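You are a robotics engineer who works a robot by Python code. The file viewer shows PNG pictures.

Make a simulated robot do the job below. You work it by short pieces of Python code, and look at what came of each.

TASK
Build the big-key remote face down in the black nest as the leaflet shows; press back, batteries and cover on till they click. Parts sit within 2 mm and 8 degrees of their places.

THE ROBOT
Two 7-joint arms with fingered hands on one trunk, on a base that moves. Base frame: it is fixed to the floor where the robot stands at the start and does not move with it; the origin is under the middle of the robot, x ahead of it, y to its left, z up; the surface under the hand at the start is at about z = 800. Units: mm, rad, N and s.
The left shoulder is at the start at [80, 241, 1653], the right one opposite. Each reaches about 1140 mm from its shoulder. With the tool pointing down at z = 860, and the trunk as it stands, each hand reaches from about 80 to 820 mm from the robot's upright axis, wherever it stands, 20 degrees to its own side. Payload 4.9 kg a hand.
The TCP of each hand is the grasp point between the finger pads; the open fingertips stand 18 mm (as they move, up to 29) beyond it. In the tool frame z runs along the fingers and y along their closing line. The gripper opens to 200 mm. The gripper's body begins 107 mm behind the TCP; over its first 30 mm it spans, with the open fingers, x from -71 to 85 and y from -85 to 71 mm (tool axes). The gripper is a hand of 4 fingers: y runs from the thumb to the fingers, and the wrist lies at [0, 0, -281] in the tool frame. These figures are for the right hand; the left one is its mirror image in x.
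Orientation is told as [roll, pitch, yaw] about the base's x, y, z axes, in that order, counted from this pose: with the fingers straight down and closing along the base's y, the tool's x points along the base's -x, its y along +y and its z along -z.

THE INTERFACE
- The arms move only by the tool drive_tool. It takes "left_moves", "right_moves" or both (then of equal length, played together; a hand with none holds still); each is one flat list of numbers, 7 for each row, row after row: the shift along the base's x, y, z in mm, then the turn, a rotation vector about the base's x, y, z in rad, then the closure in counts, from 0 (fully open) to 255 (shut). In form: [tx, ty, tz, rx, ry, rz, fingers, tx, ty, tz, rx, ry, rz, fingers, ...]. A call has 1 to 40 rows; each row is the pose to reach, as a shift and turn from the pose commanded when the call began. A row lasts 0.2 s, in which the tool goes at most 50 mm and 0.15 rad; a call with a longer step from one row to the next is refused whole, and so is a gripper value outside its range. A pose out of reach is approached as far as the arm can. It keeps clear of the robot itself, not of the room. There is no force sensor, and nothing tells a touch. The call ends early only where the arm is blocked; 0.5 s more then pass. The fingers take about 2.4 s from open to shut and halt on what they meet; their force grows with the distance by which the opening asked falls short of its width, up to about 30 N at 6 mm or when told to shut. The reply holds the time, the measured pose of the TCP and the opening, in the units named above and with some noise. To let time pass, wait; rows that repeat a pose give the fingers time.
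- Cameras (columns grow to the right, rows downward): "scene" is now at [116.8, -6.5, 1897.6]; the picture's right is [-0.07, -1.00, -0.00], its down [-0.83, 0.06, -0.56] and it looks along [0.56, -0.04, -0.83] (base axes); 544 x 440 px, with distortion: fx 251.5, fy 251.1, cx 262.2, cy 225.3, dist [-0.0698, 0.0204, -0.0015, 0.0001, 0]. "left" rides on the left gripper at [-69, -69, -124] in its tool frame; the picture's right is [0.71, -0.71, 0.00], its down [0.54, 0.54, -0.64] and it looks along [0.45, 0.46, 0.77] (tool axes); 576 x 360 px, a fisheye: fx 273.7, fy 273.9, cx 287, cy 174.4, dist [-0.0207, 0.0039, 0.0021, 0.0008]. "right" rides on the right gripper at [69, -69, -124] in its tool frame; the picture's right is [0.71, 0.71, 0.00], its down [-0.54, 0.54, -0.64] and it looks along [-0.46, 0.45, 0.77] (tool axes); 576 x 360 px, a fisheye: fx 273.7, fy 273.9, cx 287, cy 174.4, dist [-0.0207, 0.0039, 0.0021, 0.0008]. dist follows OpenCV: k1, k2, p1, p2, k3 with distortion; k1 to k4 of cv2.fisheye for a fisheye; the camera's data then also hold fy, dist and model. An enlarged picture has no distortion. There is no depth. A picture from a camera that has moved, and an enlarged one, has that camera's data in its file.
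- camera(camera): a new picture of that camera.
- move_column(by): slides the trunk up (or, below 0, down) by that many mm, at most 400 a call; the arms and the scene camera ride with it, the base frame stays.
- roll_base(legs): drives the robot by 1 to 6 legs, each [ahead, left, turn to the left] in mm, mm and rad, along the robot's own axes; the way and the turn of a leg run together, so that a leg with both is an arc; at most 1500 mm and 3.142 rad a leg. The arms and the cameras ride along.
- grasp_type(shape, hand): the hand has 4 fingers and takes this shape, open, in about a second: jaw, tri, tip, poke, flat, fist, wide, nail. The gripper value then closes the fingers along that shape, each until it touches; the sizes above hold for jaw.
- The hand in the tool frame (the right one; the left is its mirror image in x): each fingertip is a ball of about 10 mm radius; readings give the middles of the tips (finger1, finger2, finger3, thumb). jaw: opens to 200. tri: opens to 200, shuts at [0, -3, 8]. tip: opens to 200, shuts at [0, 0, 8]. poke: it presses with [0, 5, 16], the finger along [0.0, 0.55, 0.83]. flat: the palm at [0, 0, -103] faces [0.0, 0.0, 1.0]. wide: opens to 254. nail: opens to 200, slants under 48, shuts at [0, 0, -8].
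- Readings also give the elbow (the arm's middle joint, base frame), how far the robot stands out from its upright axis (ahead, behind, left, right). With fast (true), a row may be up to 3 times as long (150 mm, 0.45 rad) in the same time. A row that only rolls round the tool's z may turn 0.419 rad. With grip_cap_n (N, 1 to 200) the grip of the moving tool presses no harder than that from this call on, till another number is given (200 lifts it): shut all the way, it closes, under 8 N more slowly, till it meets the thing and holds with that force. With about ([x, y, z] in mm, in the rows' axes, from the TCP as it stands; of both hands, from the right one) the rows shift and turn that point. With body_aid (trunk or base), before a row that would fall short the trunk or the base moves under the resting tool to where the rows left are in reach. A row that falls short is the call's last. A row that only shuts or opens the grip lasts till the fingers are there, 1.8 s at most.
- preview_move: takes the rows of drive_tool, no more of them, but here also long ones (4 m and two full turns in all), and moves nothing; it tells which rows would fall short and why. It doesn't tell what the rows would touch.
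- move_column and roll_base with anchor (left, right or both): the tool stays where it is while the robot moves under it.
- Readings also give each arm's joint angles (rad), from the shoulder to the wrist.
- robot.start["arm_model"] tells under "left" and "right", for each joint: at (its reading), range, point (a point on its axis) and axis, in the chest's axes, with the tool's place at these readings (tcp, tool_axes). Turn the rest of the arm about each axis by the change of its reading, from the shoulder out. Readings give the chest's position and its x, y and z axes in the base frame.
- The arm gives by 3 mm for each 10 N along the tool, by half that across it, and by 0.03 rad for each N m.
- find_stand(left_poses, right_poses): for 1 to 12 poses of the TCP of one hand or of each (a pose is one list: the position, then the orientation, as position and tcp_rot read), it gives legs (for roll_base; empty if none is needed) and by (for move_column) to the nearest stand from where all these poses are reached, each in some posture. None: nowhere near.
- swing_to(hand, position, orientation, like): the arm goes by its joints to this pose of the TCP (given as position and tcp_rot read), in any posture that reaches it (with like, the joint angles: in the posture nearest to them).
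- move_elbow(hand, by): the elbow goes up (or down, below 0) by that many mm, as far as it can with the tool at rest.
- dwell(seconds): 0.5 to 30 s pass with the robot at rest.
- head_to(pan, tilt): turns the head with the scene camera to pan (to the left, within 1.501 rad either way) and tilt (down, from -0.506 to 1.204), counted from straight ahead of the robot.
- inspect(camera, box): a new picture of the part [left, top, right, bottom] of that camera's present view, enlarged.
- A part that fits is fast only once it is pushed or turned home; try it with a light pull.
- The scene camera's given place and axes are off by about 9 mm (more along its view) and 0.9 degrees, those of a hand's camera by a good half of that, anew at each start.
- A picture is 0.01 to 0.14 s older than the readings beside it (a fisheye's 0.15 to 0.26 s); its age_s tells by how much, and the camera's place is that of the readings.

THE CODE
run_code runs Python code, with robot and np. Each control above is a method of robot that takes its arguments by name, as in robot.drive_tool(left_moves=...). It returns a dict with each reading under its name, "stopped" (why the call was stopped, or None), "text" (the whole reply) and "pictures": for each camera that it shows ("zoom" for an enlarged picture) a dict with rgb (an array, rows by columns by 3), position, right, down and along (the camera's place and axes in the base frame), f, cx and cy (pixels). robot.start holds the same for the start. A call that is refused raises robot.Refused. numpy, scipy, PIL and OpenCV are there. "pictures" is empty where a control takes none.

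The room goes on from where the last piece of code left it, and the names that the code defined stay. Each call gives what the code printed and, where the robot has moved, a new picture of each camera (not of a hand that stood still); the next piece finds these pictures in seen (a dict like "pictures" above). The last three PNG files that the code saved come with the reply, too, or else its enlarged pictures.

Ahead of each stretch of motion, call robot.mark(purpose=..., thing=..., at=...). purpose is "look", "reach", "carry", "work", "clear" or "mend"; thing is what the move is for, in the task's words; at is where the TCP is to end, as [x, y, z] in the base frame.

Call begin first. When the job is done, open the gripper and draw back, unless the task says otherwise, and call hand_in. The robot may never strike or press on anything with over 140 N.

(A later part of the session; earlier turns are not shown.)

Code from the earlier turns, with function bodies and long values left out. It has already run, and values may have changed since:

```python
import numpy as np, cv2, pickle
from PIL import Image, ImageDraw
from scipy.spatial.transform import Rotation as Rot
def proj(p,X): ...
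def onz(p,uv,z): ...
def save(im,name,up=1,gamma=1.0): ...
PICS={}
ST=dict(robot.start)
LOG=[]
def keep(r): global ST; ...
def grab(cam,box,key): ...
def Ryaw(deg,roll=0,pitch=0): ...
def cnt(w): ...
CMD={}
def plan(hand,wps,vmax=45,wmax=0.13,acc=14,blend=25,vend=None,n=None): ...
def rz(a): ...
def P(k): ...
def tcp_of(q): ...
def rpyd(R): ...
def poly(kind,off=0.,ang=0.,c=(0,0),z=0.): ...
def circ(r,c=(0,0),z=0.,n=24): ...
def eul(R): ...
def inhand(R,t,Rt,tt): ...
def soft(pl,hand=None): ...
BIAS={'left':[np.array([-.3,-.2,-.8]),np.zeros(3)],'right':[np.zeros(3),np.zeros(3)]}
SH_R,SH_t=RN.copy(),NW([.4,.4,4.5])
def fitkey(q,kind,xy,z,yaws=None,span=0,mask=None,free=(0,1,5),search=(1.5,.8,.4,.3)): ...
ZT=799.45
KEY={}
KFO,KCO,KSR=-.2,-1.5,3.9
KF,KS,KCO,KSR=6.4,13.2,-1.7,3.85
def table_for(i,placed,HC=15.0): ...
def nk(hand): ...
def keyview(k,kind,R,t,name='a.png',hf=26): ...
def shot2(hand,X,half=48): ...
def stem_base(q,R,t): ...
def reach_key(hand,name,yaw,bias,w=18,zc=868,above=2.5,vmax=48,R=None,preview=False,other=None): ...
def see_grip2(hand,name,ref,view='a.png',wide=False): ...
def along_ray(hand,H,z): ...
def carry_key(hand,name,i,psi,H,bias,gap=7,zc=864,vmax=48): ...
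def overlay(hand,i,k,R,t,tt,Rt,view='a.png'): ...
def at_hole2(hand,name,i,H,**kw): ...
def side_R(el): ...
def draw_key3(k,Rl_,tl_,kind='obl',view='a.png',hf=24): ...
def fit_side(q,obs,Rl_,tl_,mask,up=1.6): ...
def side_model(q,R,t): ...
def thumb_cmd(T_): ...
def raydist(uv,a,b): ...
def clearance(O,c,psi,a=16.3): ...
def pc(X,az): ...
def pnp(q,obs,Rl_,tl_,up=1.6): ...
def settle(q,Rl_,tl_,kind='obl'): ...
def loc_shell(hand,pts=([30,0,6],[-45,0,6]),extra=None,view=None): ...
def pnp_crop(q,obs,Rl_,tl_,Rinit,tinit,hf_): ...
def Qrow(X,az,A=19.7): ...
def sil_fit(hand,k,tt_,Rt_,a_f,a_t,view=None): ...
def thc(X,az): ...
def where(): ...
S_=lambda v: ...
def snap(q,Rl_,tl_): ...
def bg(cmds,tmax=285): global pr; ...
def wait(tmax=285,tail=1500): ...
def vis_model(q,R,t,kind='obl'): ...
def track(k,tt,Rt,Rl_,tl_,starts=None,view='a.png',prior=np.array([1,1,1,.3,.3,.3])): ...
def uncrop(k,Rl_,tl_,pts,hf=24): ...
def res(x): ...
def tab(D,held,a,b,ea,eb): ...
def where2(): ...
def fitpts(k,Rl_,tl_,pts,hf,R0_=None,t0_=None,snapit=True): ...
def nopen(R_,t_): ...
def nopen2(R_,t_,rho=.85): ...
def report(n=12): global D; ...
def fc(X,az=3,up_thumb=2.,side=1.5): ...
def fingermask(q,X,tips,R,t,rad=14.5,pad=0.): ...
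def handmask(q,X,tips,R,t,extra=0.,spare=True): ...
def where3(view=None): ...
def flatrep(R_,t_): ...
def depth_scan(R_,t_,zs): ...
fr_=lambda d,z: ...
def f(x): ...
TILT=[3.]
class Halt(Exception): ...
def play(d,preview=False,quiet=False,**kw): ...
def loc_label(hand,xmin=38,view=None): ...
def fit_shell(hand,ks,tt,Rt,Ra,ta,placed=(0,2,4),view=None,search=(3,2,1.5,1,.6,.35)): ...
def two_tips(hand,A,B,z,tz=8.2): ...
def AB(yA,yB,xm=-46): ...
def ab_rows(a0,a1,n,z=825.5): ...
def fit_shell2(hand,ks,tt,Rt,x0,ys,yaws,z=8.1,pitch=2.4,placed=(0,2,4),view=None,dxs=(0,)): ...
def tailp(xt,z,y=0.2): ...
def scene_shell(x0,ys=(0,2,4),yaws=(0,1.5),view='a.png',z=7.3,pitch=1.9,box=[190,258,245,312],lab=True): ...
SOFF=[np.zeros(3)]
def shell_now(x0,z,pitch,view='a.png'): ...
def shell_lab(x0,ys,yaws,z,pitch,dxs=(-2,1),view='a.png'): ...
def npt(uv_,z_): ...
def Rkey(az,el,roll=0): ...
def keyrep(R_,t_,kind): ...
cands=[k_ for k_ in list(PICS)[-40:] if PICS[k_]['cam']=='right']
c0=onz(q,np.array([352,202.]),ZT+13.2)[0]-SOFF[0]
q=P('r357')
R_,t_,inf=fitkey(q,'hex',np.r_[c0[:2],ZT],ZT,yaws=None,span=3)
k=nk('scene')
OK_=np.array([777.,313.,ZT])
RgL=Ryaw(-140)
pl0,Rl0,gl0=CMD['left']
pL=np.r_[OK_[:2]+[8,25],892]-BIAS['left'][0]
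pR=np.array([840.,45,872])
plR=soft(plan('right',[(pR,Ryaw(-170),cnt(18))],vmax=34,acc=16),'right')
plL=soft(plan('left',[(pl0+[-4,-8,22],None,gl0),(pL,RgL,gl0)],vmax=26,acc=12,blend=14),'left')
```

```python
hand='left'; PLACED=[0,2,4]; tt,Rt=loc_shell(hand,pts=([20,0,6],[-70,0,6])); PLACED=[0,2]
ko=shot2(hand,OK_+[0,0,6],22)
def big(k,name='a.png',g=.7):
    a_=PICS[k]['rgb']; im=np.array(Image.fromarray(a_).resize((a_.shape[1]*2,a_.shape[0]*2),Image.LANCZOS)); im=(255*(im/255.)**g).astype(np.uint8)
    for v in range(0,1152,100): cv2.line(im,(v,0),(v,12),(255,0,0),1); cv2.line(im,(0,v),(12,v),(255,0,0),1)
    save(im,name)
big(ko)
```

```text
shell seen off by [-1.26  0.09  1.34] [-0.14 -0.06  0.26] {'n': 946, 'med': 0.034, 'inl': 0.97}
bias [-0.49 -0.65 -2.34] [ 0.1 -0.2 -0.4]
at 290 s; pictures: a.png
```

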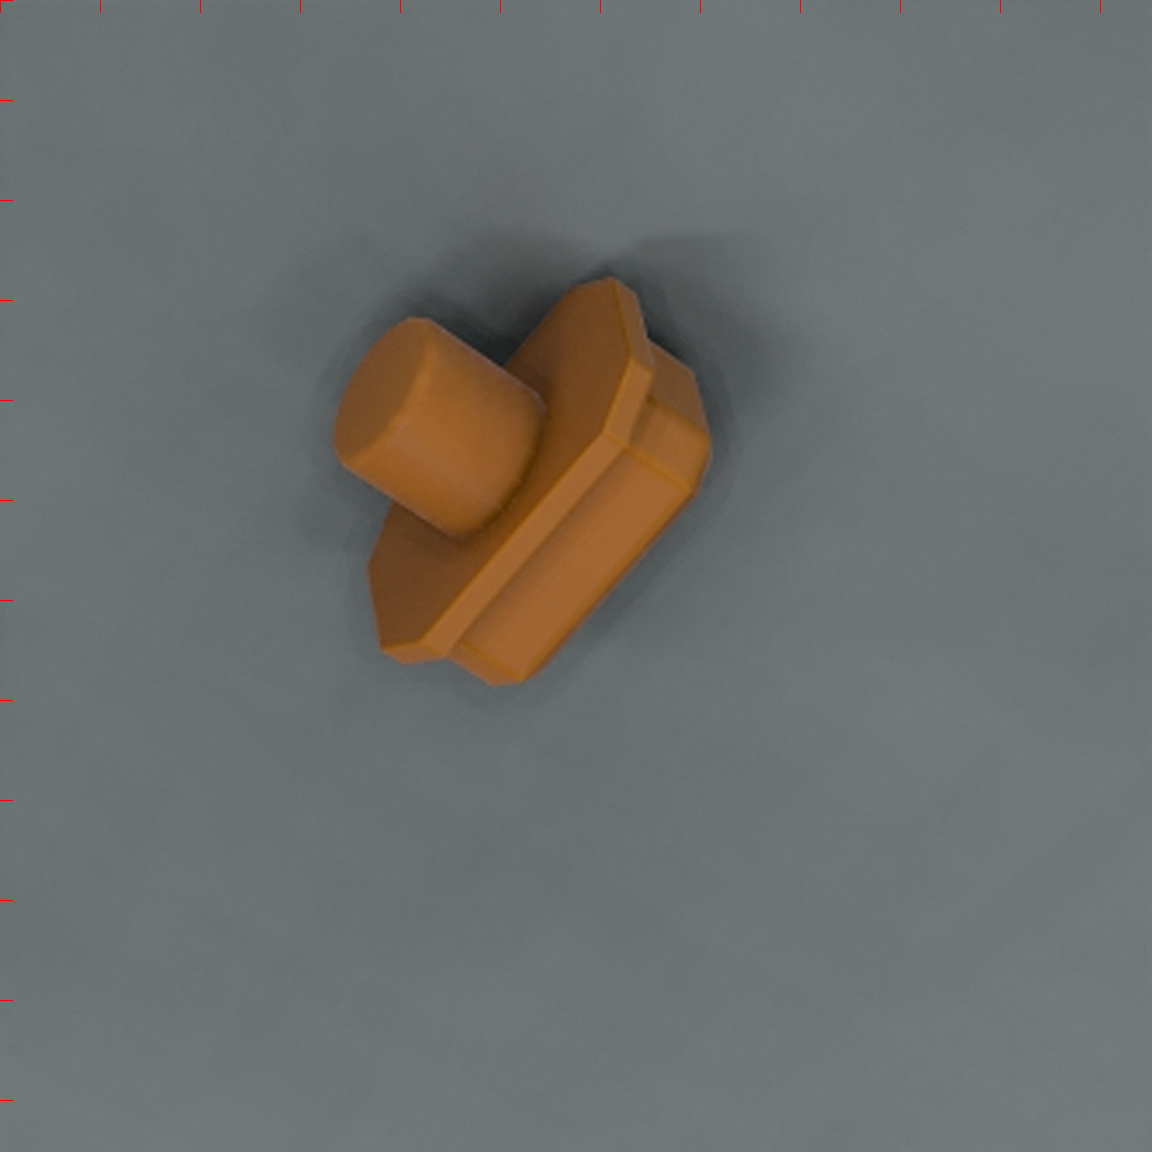

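```python
from scipy.optimize import minimize
def kparts(kind): return [np.vstack([poly(kind,KCO-.5,z=0),poly(kind,KCO,z=.5),poly(kind,KCO,z=5)]),np.vstack([poly(kind,KFO,z=5),poly(kind,KFO,z=6.4)]),np.vstack([circ(3.95,z=6.4,n=20),circ(3.95,z=12.8,n=20),circ(3.6,z=13.2,n=20)])]
def ksil(q,kind,R_,t_,ss=1):
    H_,W_=q['rgb'].shape[:2]; m=np.zeros((H_,W_),np.uint8)
    for V in kparts(kind):
        uv_=proj(q,t_+V@R_.T); cv2.fillConvexPoly(m,cv2.convexHull(np.round(uv_*16).astype(np.int32)),255,cv2.LINE_AA,4)
    return m/255.
def cmask(q,col):
    a=q['rgb'].astype(float); r_,g_,b_=a[...,0],a[...,1],a[...,2]; s_=a.sum(2)+20
    v={'orange':(r_-b_)/s_,'yellow':((r_+g_)/2-b_)/s_}[col]; return np.clip((v-.07)/.08,0,1)
def silfit(k,kind,col,mk,x0,steps,valid=None,view='a.png',hf=22):
    q=P(k); m=cv2.GaussianBlur(cmask(q,col),(0,0),1.5); w_=1 if valid is None else valid
    def cost(x):
        R_,t_=mk(x); return (w_*(cv2.GaussianBlur(ksil(q,kind,R_,t_),(0,0),1.5)-m)**2).sum()
    x=np.array(x0,float)
    for it in range(2):
        r_=minimize(cost,x,method='Nelder-Mead',options=dict(initial_simplex=np.vstack([x,x+np.diag(steps)/(1+2*it)]),xatol=.02,fatol=1,maxfev=350)); x=r_.x
    R_,t_=mk(x); print('fit',np.round(x,2),'cost/area %.3f'%(r_.fun/m.sum()))
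    if view: draw_key3(k,SH_R.T@R_,SH_R.T@(t_-SH_t),kind,view,hf)
    return R_,t_,x
def lying(kind,el=16.7):
    def mk(x):
        R_=Rkey(x[2],x[3] if len(x)>3 else el)
        if kind=='tri': R_=R_@rz(np.pi)
        V=np.vstack(kparts(kind))@R_.T; return R_,np.array([x[0],x[1],ZT-V[:,2].min()])
    return mk
c0=onz(P(ko),np.array([560,520.])/2,ZT+8)[0]; print(c0)
OR,Ot,ox=silfit(ko,'obl','orange',lying('obl'),[c0[0]+3,c0[1]+3,-135,16.7],[2,2,8,5])
```

```text
[776.43 313.85 807.45]
fit [ 778.66  315.07 -138.12   17.08] cost/area 0.010
at 290 s; pictures: a.png
```

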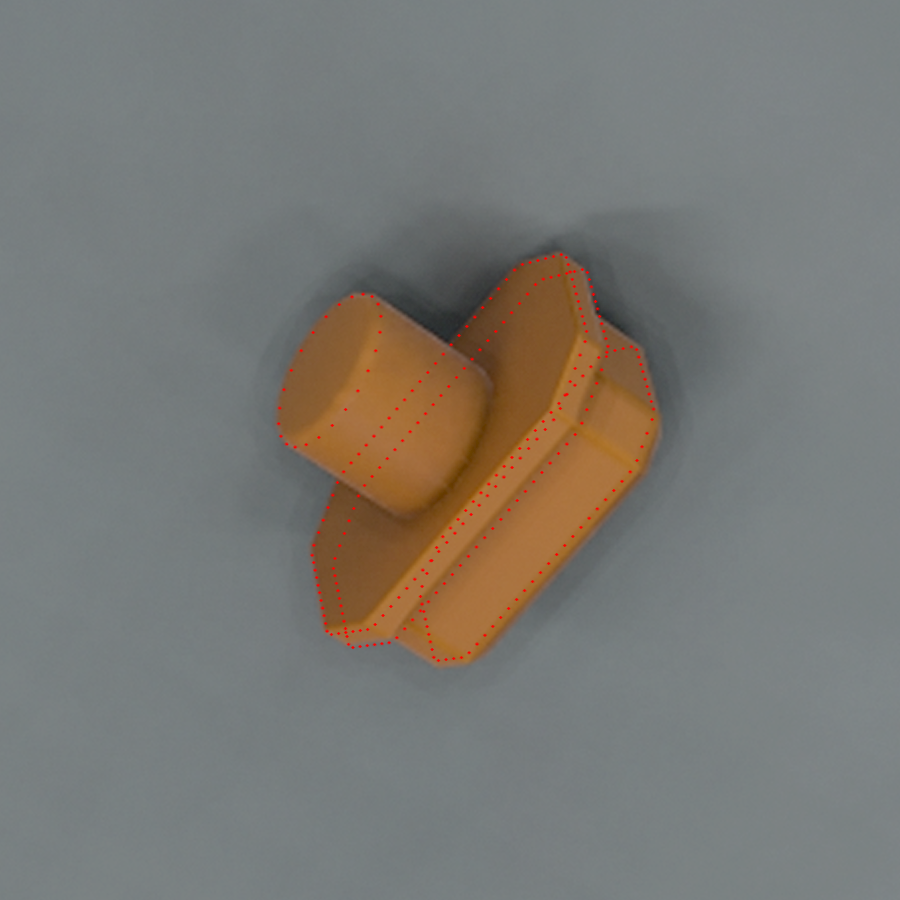

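```python
BIAS['left']=[np.array([-.8,0.3,-1.5]),np.zeros(3)]
Rg=Ryaw(ox[2]); cF=Ot+OR@[0,0,5.4]; pG=np.r_[cF[:2],ZT+19.6-8.3]-BIAS[hand][0]
robot.mark(purpose='mend',thing='orange key',at=[float(v) for v in pG])
p0,Rc,g=CMD[hand]
play({hand:[(p0+[0,0,-3],Rc,cnt(32))]+[(a,b,cnt(32)) for a,b,c_ in soft(plan(hand,[(np.r_[pG[:2],850],Rg,cnt(32)),(pG+[0,0,9],None,cnt(32))],vmax=9,acc=5,blend=12))]},grip_cap_n=200)
PLACED=[0,2,4]; tt,Rt=loc_shell(hand,pts=([20,0,6],[-70,0,6])); PLACED=[0,2]
def tips_w(hand,tt,Rt): return [tt+Rt@np.array(ST[hand+'_fingertips'][j]) for j in (3,1)]
def fvalid(k,hand,tt,Rt,extra=0.):
    q=P(k); H_,W_=q['rgb'].shape[:2]; a=q['rgb'].astype(float); blue=(a[...,2]-a[...,0])/(a.sum(2)+20)>.1
    return 1.-cv2.dilate(blue.astype(np.uint8),np.ones((7,7)))
ko=shot2(hand,cF,30); OR,Ot,ox=silfit(ko,'obl','orange',lying('obl'),ox,[1,1,3,3],valid=fvalid(ko,hand,tt,Rt),hf=32)
def in_key(R_,t_,X):
    a_=np.arctan2(R_[1,2],R_[0,2]); return np.round(rz(a_).T@(X-np.r_[t_[:2],ZT]),1)
print('tips along stem, across, up',[in_key(OR,Ot,w_) for w_ in tips_w(hand,tt,Rt)])
```

```text
left t 293.4 pos [774.7 308.5 818. ] err [-0.91 -2.82 -3.25] rpy [   0.     -0.17 -138.14] rerr [-0.11  0.13 -0.02] w 32.6 q [-0.976, -0.517, 0.688, 1.937, 0.321, -1.527, -0.499] chestz 1564.3
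  tips [[-146.1, 0.6, -13.2], [0.0, 22.6, -8.2], [145.1, -0.1, -12.1], [-0.3, -30.0, -7.0]]
shell seen off by [ 0.5  -0.74  0.49] [-0.16  0.03  0.16] {'n': 639, 'med': 0.056, 'inl': 0.9}
bias [-1.24 -0.25 -2.66] [ 0.07  0.09 -0.15]
fit [ 778.47  314.95 -137.43   14.46] cost/area 0.008
tips along stem, across, up [array([  5.5, -29.9,  26.2]), array([ 6. , 22.7, 27.3])]
at 293 s; pictures: scene, left, a.png
```

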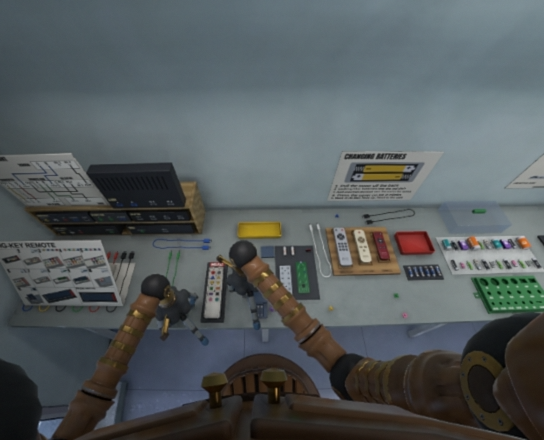

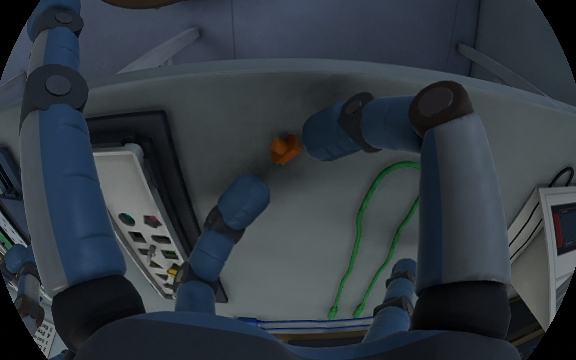

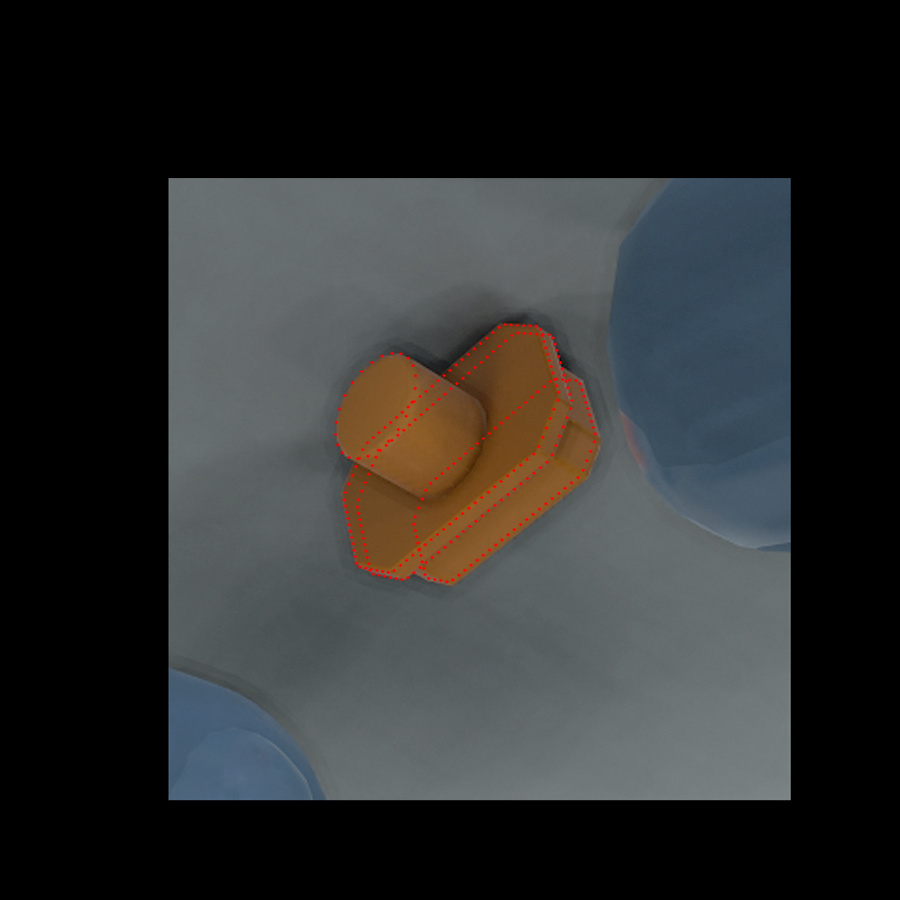

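```python
seen_=set()
for s in LOG:
    for h_ in ('left','right'):
        if s[h_+'_shape']=='nail':
            key_=(h_,s[h_+'_gripper_width'])
            if key_ not in seen_: seen_.add(key_); print(s['clock'],h_,s[h_+'_gripper_width'],s[h_+'_fingertips'][1],s[h_+'_fingertips'][3],s[h_+'_position'])
```

```text
12.3 left 199.9 [-0.3, 110.4, 8.4] [-0.4, -109.8, 8.6] [815.4, 166.1, 941.3]
14.6 left 80.4 [0.5, 44.4, 5.3] [-0.2, -57.1, 9.1] [853.6, 88.8, 865.7]
16.2 left 61.3 [-0.2, 40.0, 0.8] [0.1, -41.7, 0.7] [853.7, 88.8, 865.5]
178.4 right 190.5 [0.0, 108.9, 8.6] [0.7, -110.1, 8.4] [872.5, 174.1, 859.8]
182.0 right 31.8 [0.4, 24.5, -8.2] [0.5, -26.1, -8.2] [872.5, 174.1, 859.7]
183.8 right 32.2 [-0.2, 25.5, -7.8] [0.5, -26.1, -8.2] [869.9, 173.4, 825.2]
184.9 right 32.1 [-0.3, 24.6, -7.7] [0.5, -26.1, -8.2] [867.6, 172.0, 820.9]
190.4 right 31.9 [-1.1, 25.7, -8.5] [0.5, -26.1, -8.2] [863.0, 174.0, 820.2]
217.7 right 189.0 [0.5, 106.0, 9.5] [-0.2, -106.7, 9.8] [847.4, 176.9, 847.6]
223.0 right 22.1 [0.0, 19.3, -8.9] [0.6, -20.2, -7.9] [847.4, 176.7, 848.2]
224.6 right 21.7 [-0.6, 20.2, -8.8] [0.6, -20.2, -7.9] [849.0, 173.9, 825.6]
228.9 right 17.1 [-0.6, 20.2, -8.8] [0.1, -6.0, -16.9] [803.3, 120.2, 808.0]
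290.2 left 191.0 [0.0, 106.4, 8.5] [-0.3, -108.9, 9.3] [787.1, 333.9, 890.3]
293.4 left 32.6 [0.0, 22.6, -8.2] [-0.3, -30.0, -7.0] [774.7, 308.5, 818.0]
at 293 s; pictures: none, as the robot has not moved
```

```python
p0,Rc,g=CMD[hand]; a_=np.radians(ox[2]); ust=np.array([np.cos(a_),np.sin(a_),0]); p1=p0-0.5*ust+[0,0,-7.4]
play({hand:[(p0+(p1-p0)*f_,Rc,g) for f_ in (.4,.8,1,1)]},grip_cap_n=200)
def look_o(x0,hf=26,kind='obl',col='orange',mk=None,steps=[1,1,4,4]):
    global PLACED
    pl_=PLACED; PLACED=sorted(set(pl_+[4])); tt,Rt=loc_shell(hand,pts=([20,0,6],[-70,0,6])); PLACED=pl_
    mk=mk or lying(kind); R_,t_=mk(x0); k=shot2(hand,t_+R_@[0,0,6],40); R_,t_,x=silfit(k,kind,col,mk,x0,steps,valid=fvalid(k,hand,tt,Rt),hf=hf)
    print('tips along stem, across, up',[in_key(R_,t_,w_) for w_ in tips_w(hand,tt,Rt)]); return R_,t_,x
OR,Ot,ox=look_o(ox)
```

```text
left t 294.3 pos [775.2 307.4 810.7] err [-0.78 -4.26 -3.15] rpy [  -0.11   -0.29 -138.14] rerr [-0.11  0.29 -0.02] w 32.0 q [-0.977, -0.511, 0.688, 1.915, 0.318, -1.511, -0.506] chestz 1564.3
  tips [[-146.1, 0.6, -13.2], [-0.3, 25.5, -8.3], [146.5, 0.0, -12.4], [-0.6, -26.1, -8.0]]
shell seen off by [-0.71 -0.83 -1.01] [-0.19  0.2   0.07] {'n': 534, 'med': 0.039, 'inl': 0.91}
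bias [-0.78 -0.72 -2.21] [ 0.11  0.07 -0.07]
fit [ 778.47  314.56 -137.28   14.39] cost/area 0.006
tips along stem, across, up [array([  5. , -25.6,  20.3]), array([ 5.6, 26. , 20.4])]
at 294 s; pictures: scene, left, a.png
```

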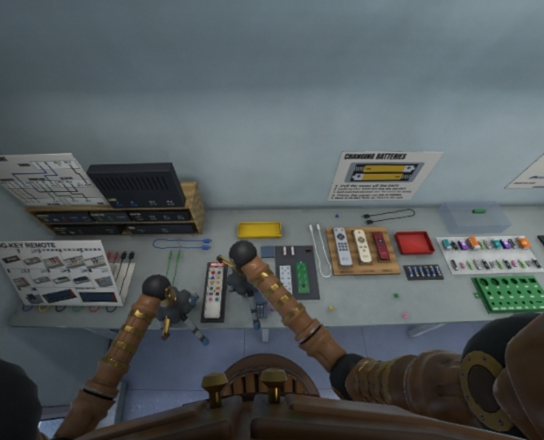

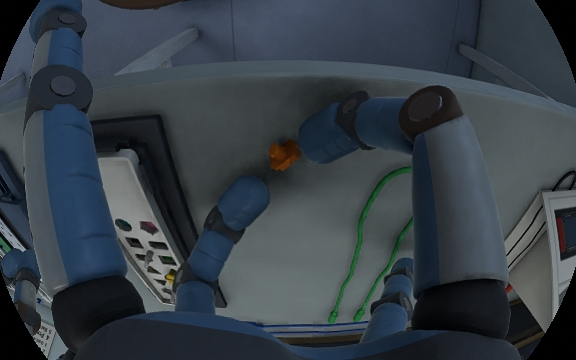

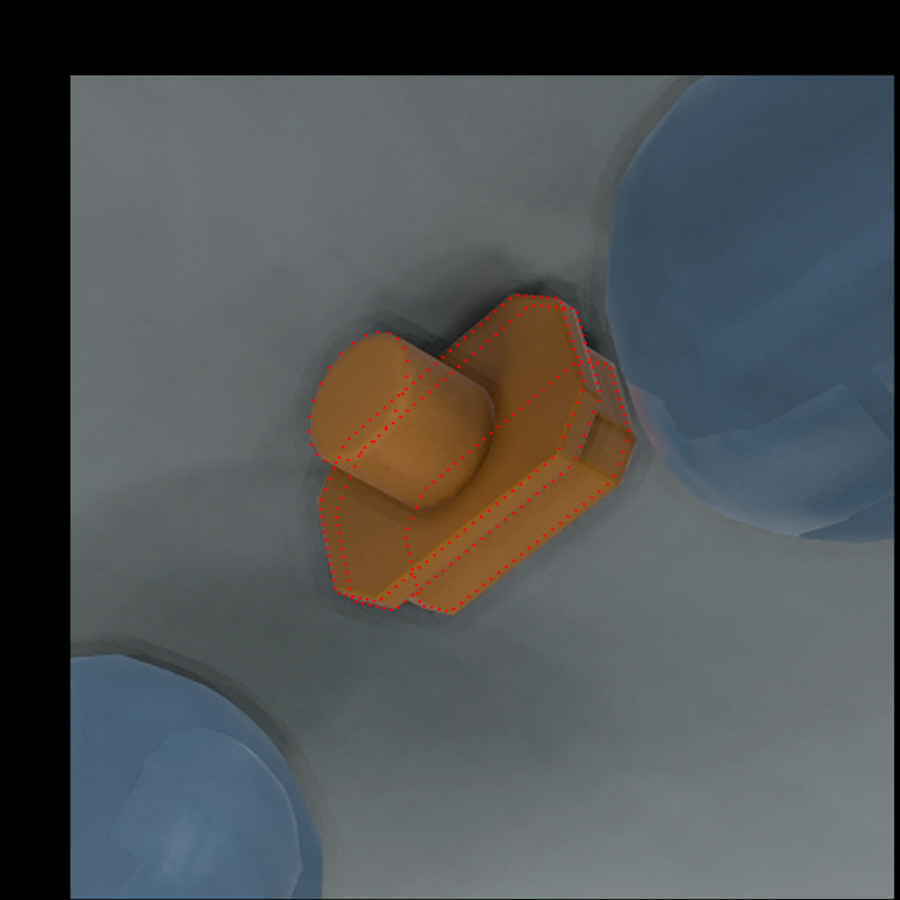

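```python
p0,Rc,g=CMD[hand]; p1=p0+[0,0,-.9]-.3*ust
play({hand:[(p1,Rc,g),(p1,Rc,cnt(12))]},grip_cap_n=1)
OR2,Ot2,ox2=look_o(ox)
```

```text
left t 296.0 pos [775.1 308.7 809.4] err [-1.1  -3.17 -3.55] rpy [   0.     -0.17 -138.14] rerr [-0.11  0.13 -0.02] w 13.5 q [-0.977, -0.511, 0.686, 1.913, 0.318, -1.51, -0.504] chestz 1564.3
  tips [[-142.6, -0.1, -11.0], [0.0, 15.6, -8.5], [141.1, -0.1, -8.0], [-0.4, -17.2, -8.1]]
shell seen off by [-0.47 -0.76  0.62] [-0.14  0.15  0.1 ] {'n': 523, 'med': 0.048, 'inl': 0.89}
bias [-0.41 -1.26 -3.38] [ 0.06  0.02 -0.05]
fit [ 779.37  313.29 -136.62   13.84] cost/area 0.004
tips along stem, across, up [array([  4.4, -17.7,  18.2]), array([ 4.9, 15.1, 18.6])]
at 296 s; pictures: scene, left, a.png
```

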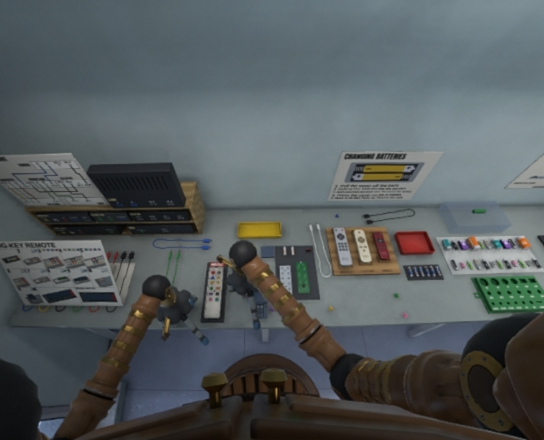

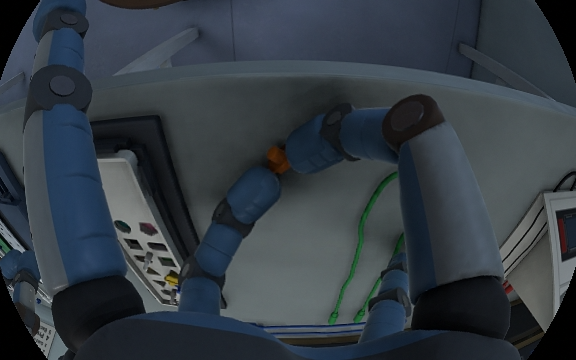

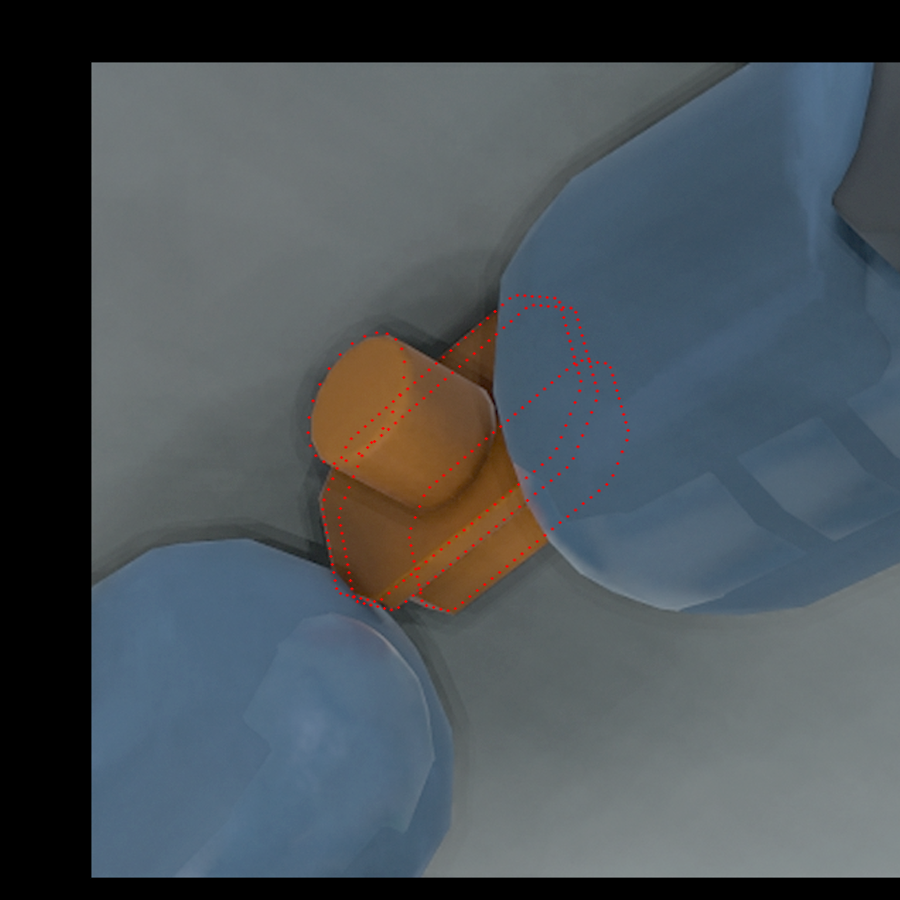

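```python
p0,Rc,g=CMD[hand]
play({hand:[(p0+[0,0,dz],Rc,g) for dz in (1.5,3.5,5,5.3)]},grip_cap_n=1)
OR3,Ot3,ox3=look_o(ox2)
z_=robot.inspect(camera='scene',box=[170,300,196,323]); save(z_['pictures']['zoom']['rgb'],'b.png')
```

```text
left t 297.0 pos [775.3 308.4 814.9] err [-0.9  -3.47 -3.35] rpy [   0.     -0.17 -138.14] rerr [-0.11  0.13 -0.02] w 13.6 q [-0.974, -0.515, 0.686, 1.93, 0.319, -1.522, -0.503] chestz 1564.3
  tips [[-142.0, -0.3, -8.8], [0.0, 15.6, -8.5], [139.7, 0.0, -7.3], [-0.4, -17.2, -8.1]]
shell seen off by [ 0.57 -1.91  0.55] [-0.26  0.11  0.07] {'n': 552, 'med': 0.051, 'inl': 0.89}
bias [-1.13 -1.07 -3.6 ] [ 0.16  0.01 -0.07]
fit [ 782.4   312.97 -136.72   12.07] cost/area 0.029
tips along stem, across, up [array([  6.8, -20.6,  23.3]), array([ 7.2, 12.2, 23.7])]
at 297 s; pictures: scene, left, a.png, b.png
```

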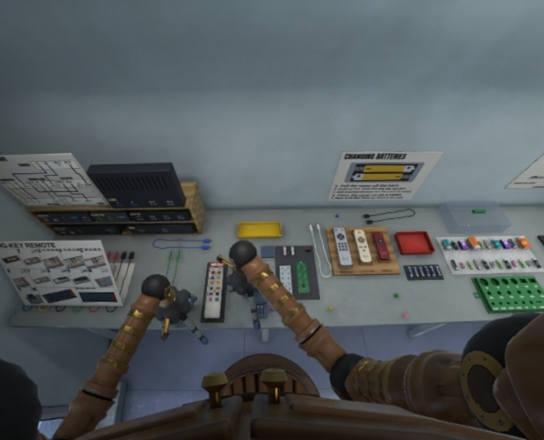

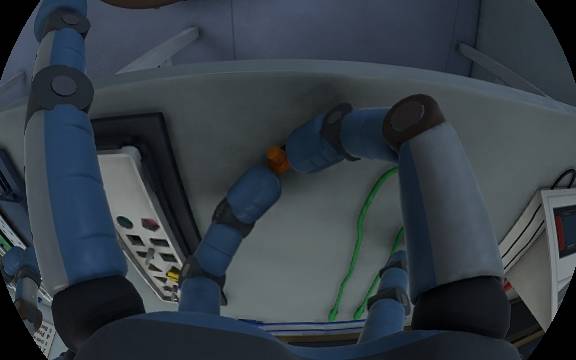

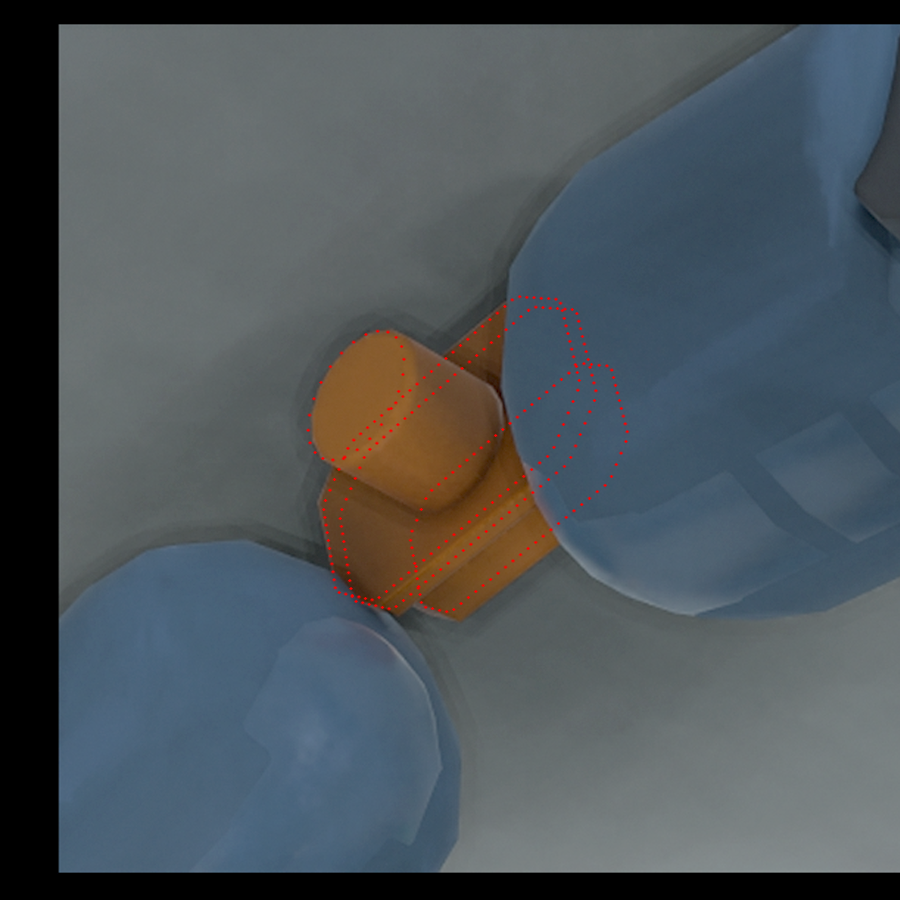

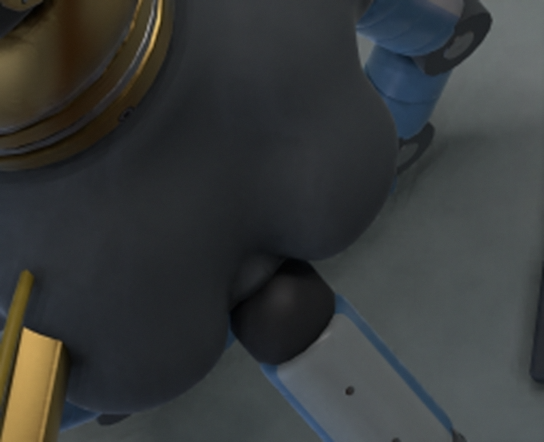

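```python
hand='left'
k=nk(hand); grab(hand,[200,20,400,120],k); q=P(k); a_=PICS[k]['rgb'].astype(float); save(PICS[k]['rgb'],'a.png',up=2,gamma=.6)
H_,W_=a_.shape[:2]
for u_ in (100,250,400):
    col=(a_[:,u_-4:u_+4,2]-a_[:,u_-4:u_+4,1]).mean(1); br=a_[:,u_-4:u_+4].mean((1,2)); v_=np.argmin(np.diff(cv2.GaussianBlur(col[:,None],(1,5),0)[:,0])[:int(H_*.7)]); print(u_,v_,onz(q,np.array([u_,v_*1.]),ZT)[0])
tt,Rt=tcp_of(P(k))
HO=inhand(OR2,Ot2+[0,0,0],Rt,tt-[0,0,5.2]); print('key in tool',HO[1],HO[0][:,2],'flange centre',HO[1]+HO[0]@[0,0,5.7])
def Rtilt(psi,tl): return Ryaw(psi)@Rot.from_rotvec([0,np.radians(tl),0]).as_matrix()
for tl in (50,-50): print(tl,np.round(Rtilt(0,tl)@HO[0][:,2],2),np.round(Rtilt(0,tl)[:,2],2))
```

```text
100 282 [719.34 287.3  799.45]
250 283 [721.13 316.59 799.45]
400 283 [722.74 345.9  799.45]
key in tool [4.85 1.02 5.03] [-0.97  0.03 -0.24] flange centre [-0.68  1.17  3.66]
50 [ 0.81  0.03 -0.59] [-0.77  0.   -0.64]
-50 [0.44 0.03 0.9 ] [ 0.77  0.   -0.64]
at 297 s; pictures: a.png
```

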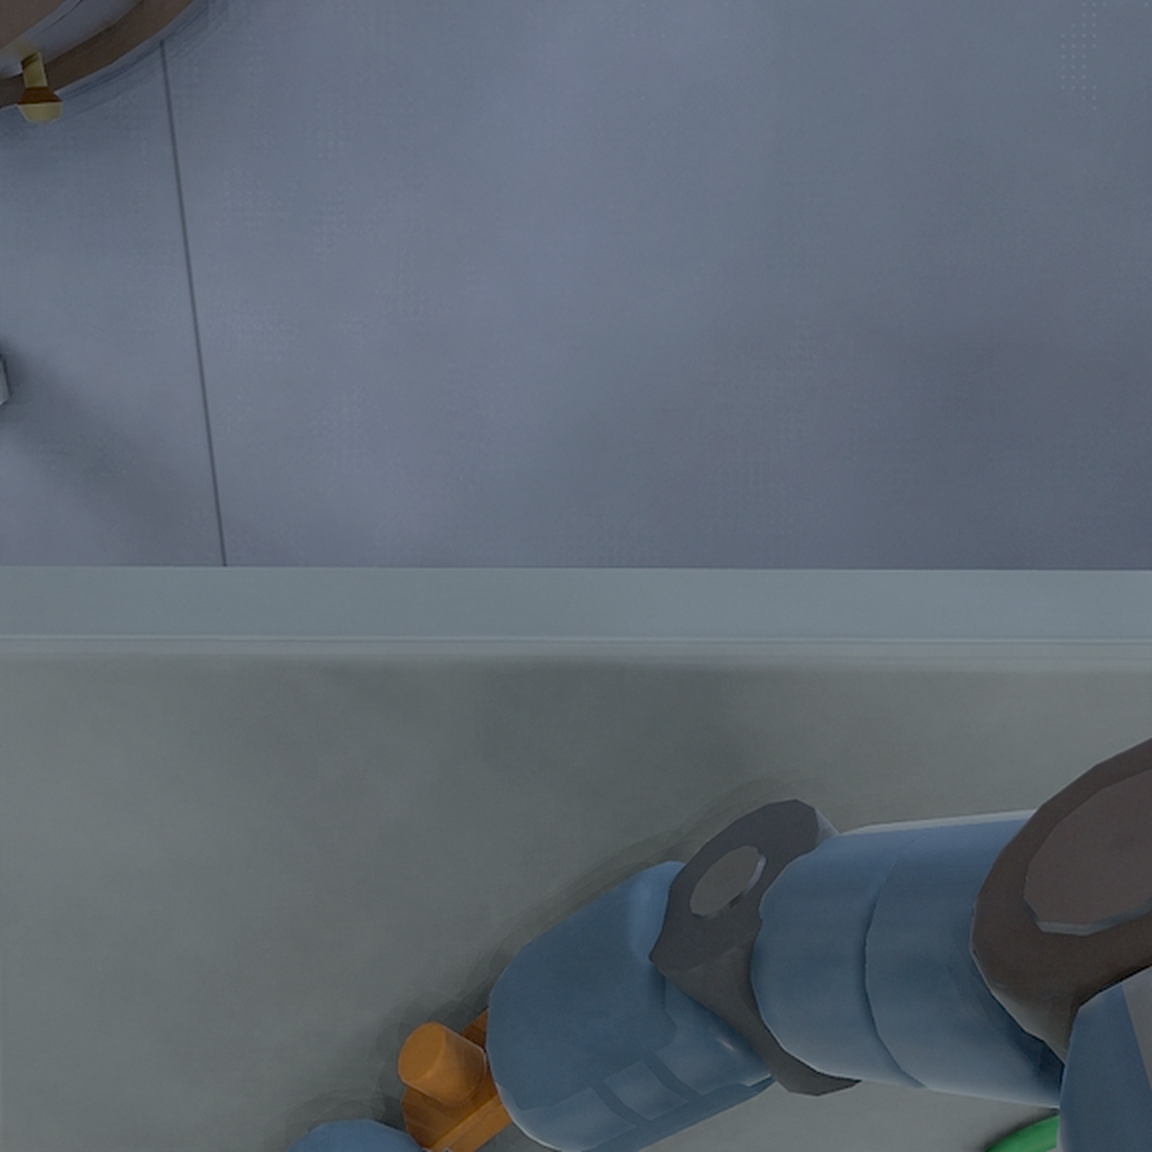

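```python
print([np.round(onz(q,np.array([u_,326.]),ZT)[0],1) for u_ in (100,400)])
PV=HO[1]+HO[0]@[0,0,5.7]; BIAS[hand]=[np.array([-1.,-1.,-3.0]),np.zeros(3)]
def tilt_path(hand,PV,X1,psi0,psi1,tl1,z_mid,n1=13,n2=8):
    p0,Rc,g=CMD[hand]; X0=p0+BIAS[hand][0]+Rc@PV; rows=[]; psm=psi1-12*np.sign(psi1-psi0); Xm=np.r_[X1[:2],z_mid]
    def add(X,ps,tl): R_=Rtilt(ps,tl); rows.append((X-R_@PV-BIAS[hand][0],R_,g))
    add(X0+[0,0,5],psi0,0); 
    for f_ in np.linspace(0,1,n1+1)[1:]:
        e_=min(1,f_*3.5); add(X0+(Xm-X0)*[f_,f_,0]+[0,0,5+(Xm[2]-X0[2]-5)*e_],psi0+(psm-psi0)*(f_-.03*(1-f_)),-6*min(1,f_*2))
    for f_ in np.linspace(0,1,n2+1)[1:]:
        e_=1-(1-f_)**1.3; add(Xm+(X1-Xm)*(f_*f_*(3-2*f_)),psm+(psi1-psm)*min(1,f_*2.2),-6+(tl1+6)*e_)
    return rows+[rows[-1]]
XO=np.array([772.,322,ZT+7.2+4.5]); rows=tilt_path(hand,PV,XO,-138.1,-33,-50,834)
prev=CMD[hand]
for a,b,c_ in rows:
    print(np.round(a,1),np.round(np.linalg.norm(Rot.from_matrix(b@prev[1].T).as_rotvec()),3),'low spare',np.round(a+BIAS[hand][0]+b@[140,0,-7]),'high',np.round(a+BIAS[hand][0]+b@[-140,0,-7])); prev=(a,b)
print(play({hand:rows},preview=True))
```

```text
[array([727.7, 285.6, 799.4]), array([731.1, 346.7, 799.4])]
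[776.2 311.9 823.3] 0.0 low spare [879. 404. 827.] high [671. 217. 827.]
[775.9 312.8 827.9] 0.082 low spare [871. 413. 830.] high [679. 210. 834.]
[775.5 313.8 832.6] 0.13 low spare [857. 426. 832.] high [692. 200. 841.]
[775.1 314.7 837.3] 0.13 low spare [842. 437. 835.] high [707. 191. 848.]
[774.7 315.7 840.6] 0.13 low spare [825. 445. 836.] high [723. 185. 854.]
[774.2 316.6 840.6] 0.13 low spare [807. 451. 833.] high [740. 181. 856.]
[773.8 317.4 840.6] 0.13 low spare [789. 456. 831.] high [757. 179. 858.]
[773.4 318.3 840.6] 0.129 low spare [771. 457. 830.] high [774. 179. 859.]
[773.  319.1 840.6] 0.129 low spare [752. 457. 830.] high [792. 181. 859.]
[772.7 319.9 840.6] 0.129 low spare [734. 454. 830.] high [809. 185. 859.]
[772.3 320.6 840.6] 0.129 low spare [717. 449. 830.] high [825. 192. 859.]
[772.  321.4 840.6] 0.129 low spare [700. 441. 830.] high [841. 201. 859.]
[771.7 322.2 840.6] 0.129 low spare [685. 432. 830.] high [855. 211. 859.]
[771.4 322.9 840.6] 0.129 low spare [671. 421. 830.] high [868. 224. 859.]
[771.1 323.1 839.4] 0.135 low spare [667. 414. 812.] high [871. 232. 875.]
[770.8 323.2 836.6] 0.131 low spare [665. 406. 793.] high [871. 242. 887.]
[770.5 323.3 832.8] 0.125 low spare [664. 396. 774.] high [870. 252. 898.]
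[770.3 323.4 828.3] 0.111 low spare [667. 389. 757.] high [866. 260. 906.]
[770.  323.5 823.9] 0.097 low spare [673. 385. 741.] high [858. 265. 912.]
[769.9 323.6 819.9] 0.088 low spare [679. 381. 727.] high [851. 269. 917.]
[769.7 323.7 817.1] 0.075 low spare [684. 377. 716.] high [844. 274. 921.]
[769.6 323.8 816. ] 0.051 low spare [689. 375. 710.] high [840. 277. 925.]
[769.6 323.8 816. ] 0.0 low spare [689. 375. 710.] high [840. 277. 925.]
every row is in reach
left fingertips at the last pose, as now bent (base frame): [[840.0, 275.0, 928.0], [773.0, 337.0, 818.0], [689.0, 372.0, 710.0], [755.0, 309.0, 818.0]]
at 297 s; pictures: scene
```

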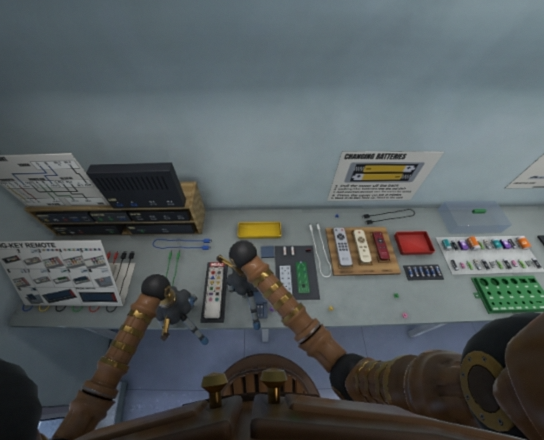

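```python
robot.mark(purpose='mend',thing='orange key',at=[float(v) for v in rows[-1][0]])
TILT[0]=52; play({hand:rows},grip_cap_n=1)
k=nk(hand); grab(hand,[235,115,325,205],k); big(k,'a.png')
z_=robot.inspect(camera='scene',box=[165,295,205,330]); save(z_['pictures']['zoom']['rgb'],'b.png',up=1.5)
```

```text
left t 301.8 pos [769.4 320.8 813.8] err [-0.25 -2.98 -2.18] rpy [ -0.11 -50.13 -32.83] rerr [-0.13 -0.07  0.08] w 13.7 q [-0.302, -0.681, 0.471, 1.775, 1.276, -0.717, 0.183] chestz 1562.7
  tips [[-138.2, 0.2, -5.4], [0.0, 15.6, -8.5], [139.1, 0.3, -6.6], [-0.4, -17.2, -8.1]]
at 302 s; pictures: scene, left, a.png, b.png
```

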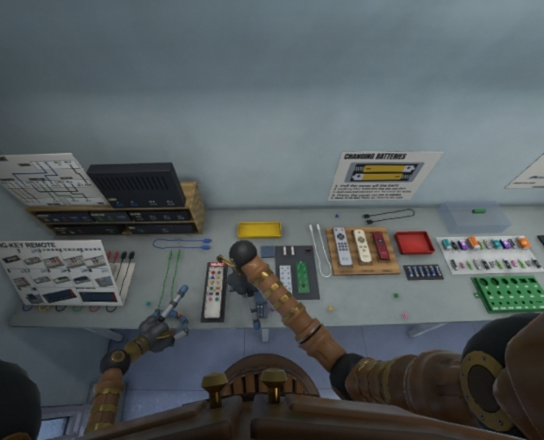

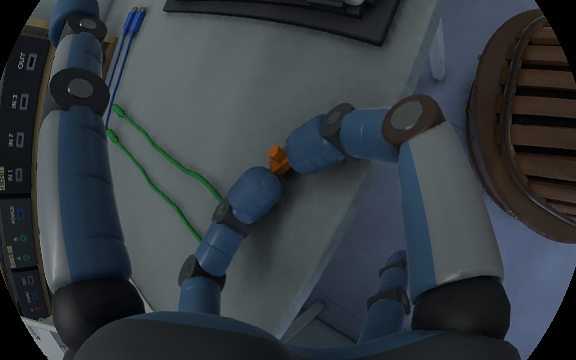

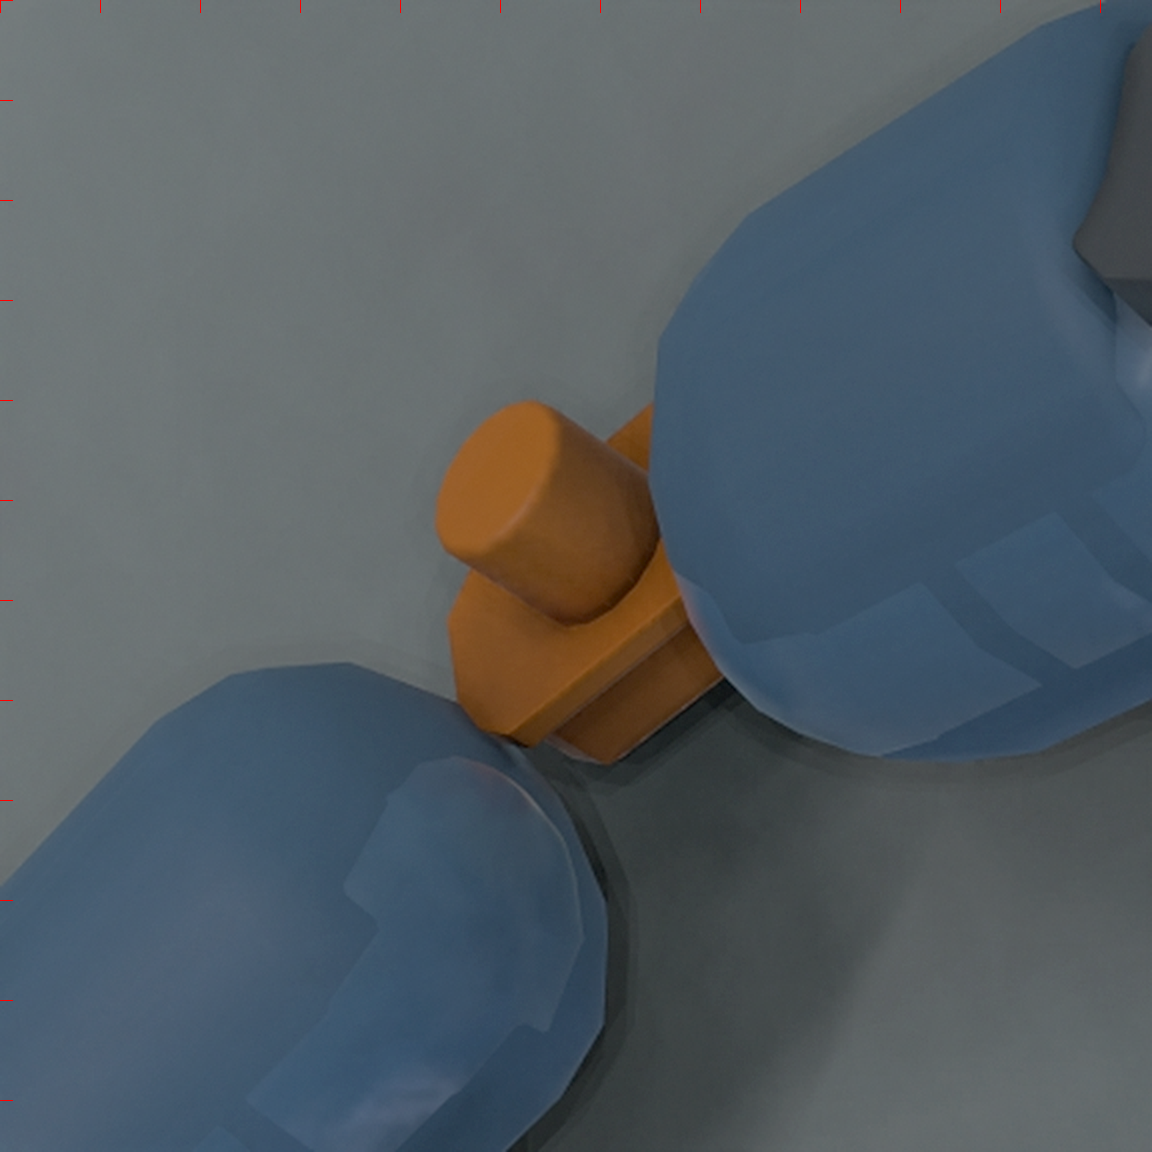

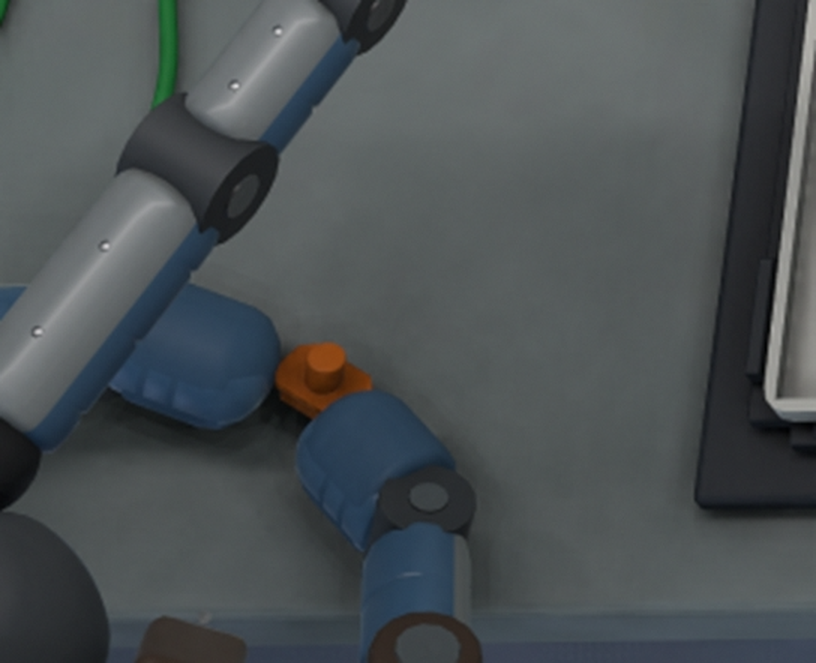

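```python
p0,Rc,g=CMD[hand]; p1=p0+[0,0,-5]
play({hand:[(p0+[0,0,-2],Rc,g),(p0+[0,0,-4.2],Rc,g),(p1,Rc,g),(p1,Rc,g),(p1,Rc,cnt(25))]},grip_cap_n=1)
k=nk(hand); grab(hand,[235,115,325,205],k); big(k,'a.png')
z_=robot.inspect(camera='scene',box=[165,295,205,330]); save(z_['pictures']['zoom']['rgb'],'b.png',up=1.5)
```

```text
left t 303.9 pos [770.  320.1 807.2] err [ 0.35 -3.68 -3.78] rpy [ -0.17 -50.02 -32.89] rerr [-0.1   0.04 -0.02] w 24.9 q [-0.302, -0.672, 0.471, 1.758, 1.283, -0.716, 0.169] chestz 1562.7
  tips [[-141.5, 0.0, -7.8], [-0.4, 21.8, -7.9], [145.4, 0.0, -12.5], [-0.1, -21.6, -8.1]]
at 304 s; pictures: scene, left, a.png, b.png
```

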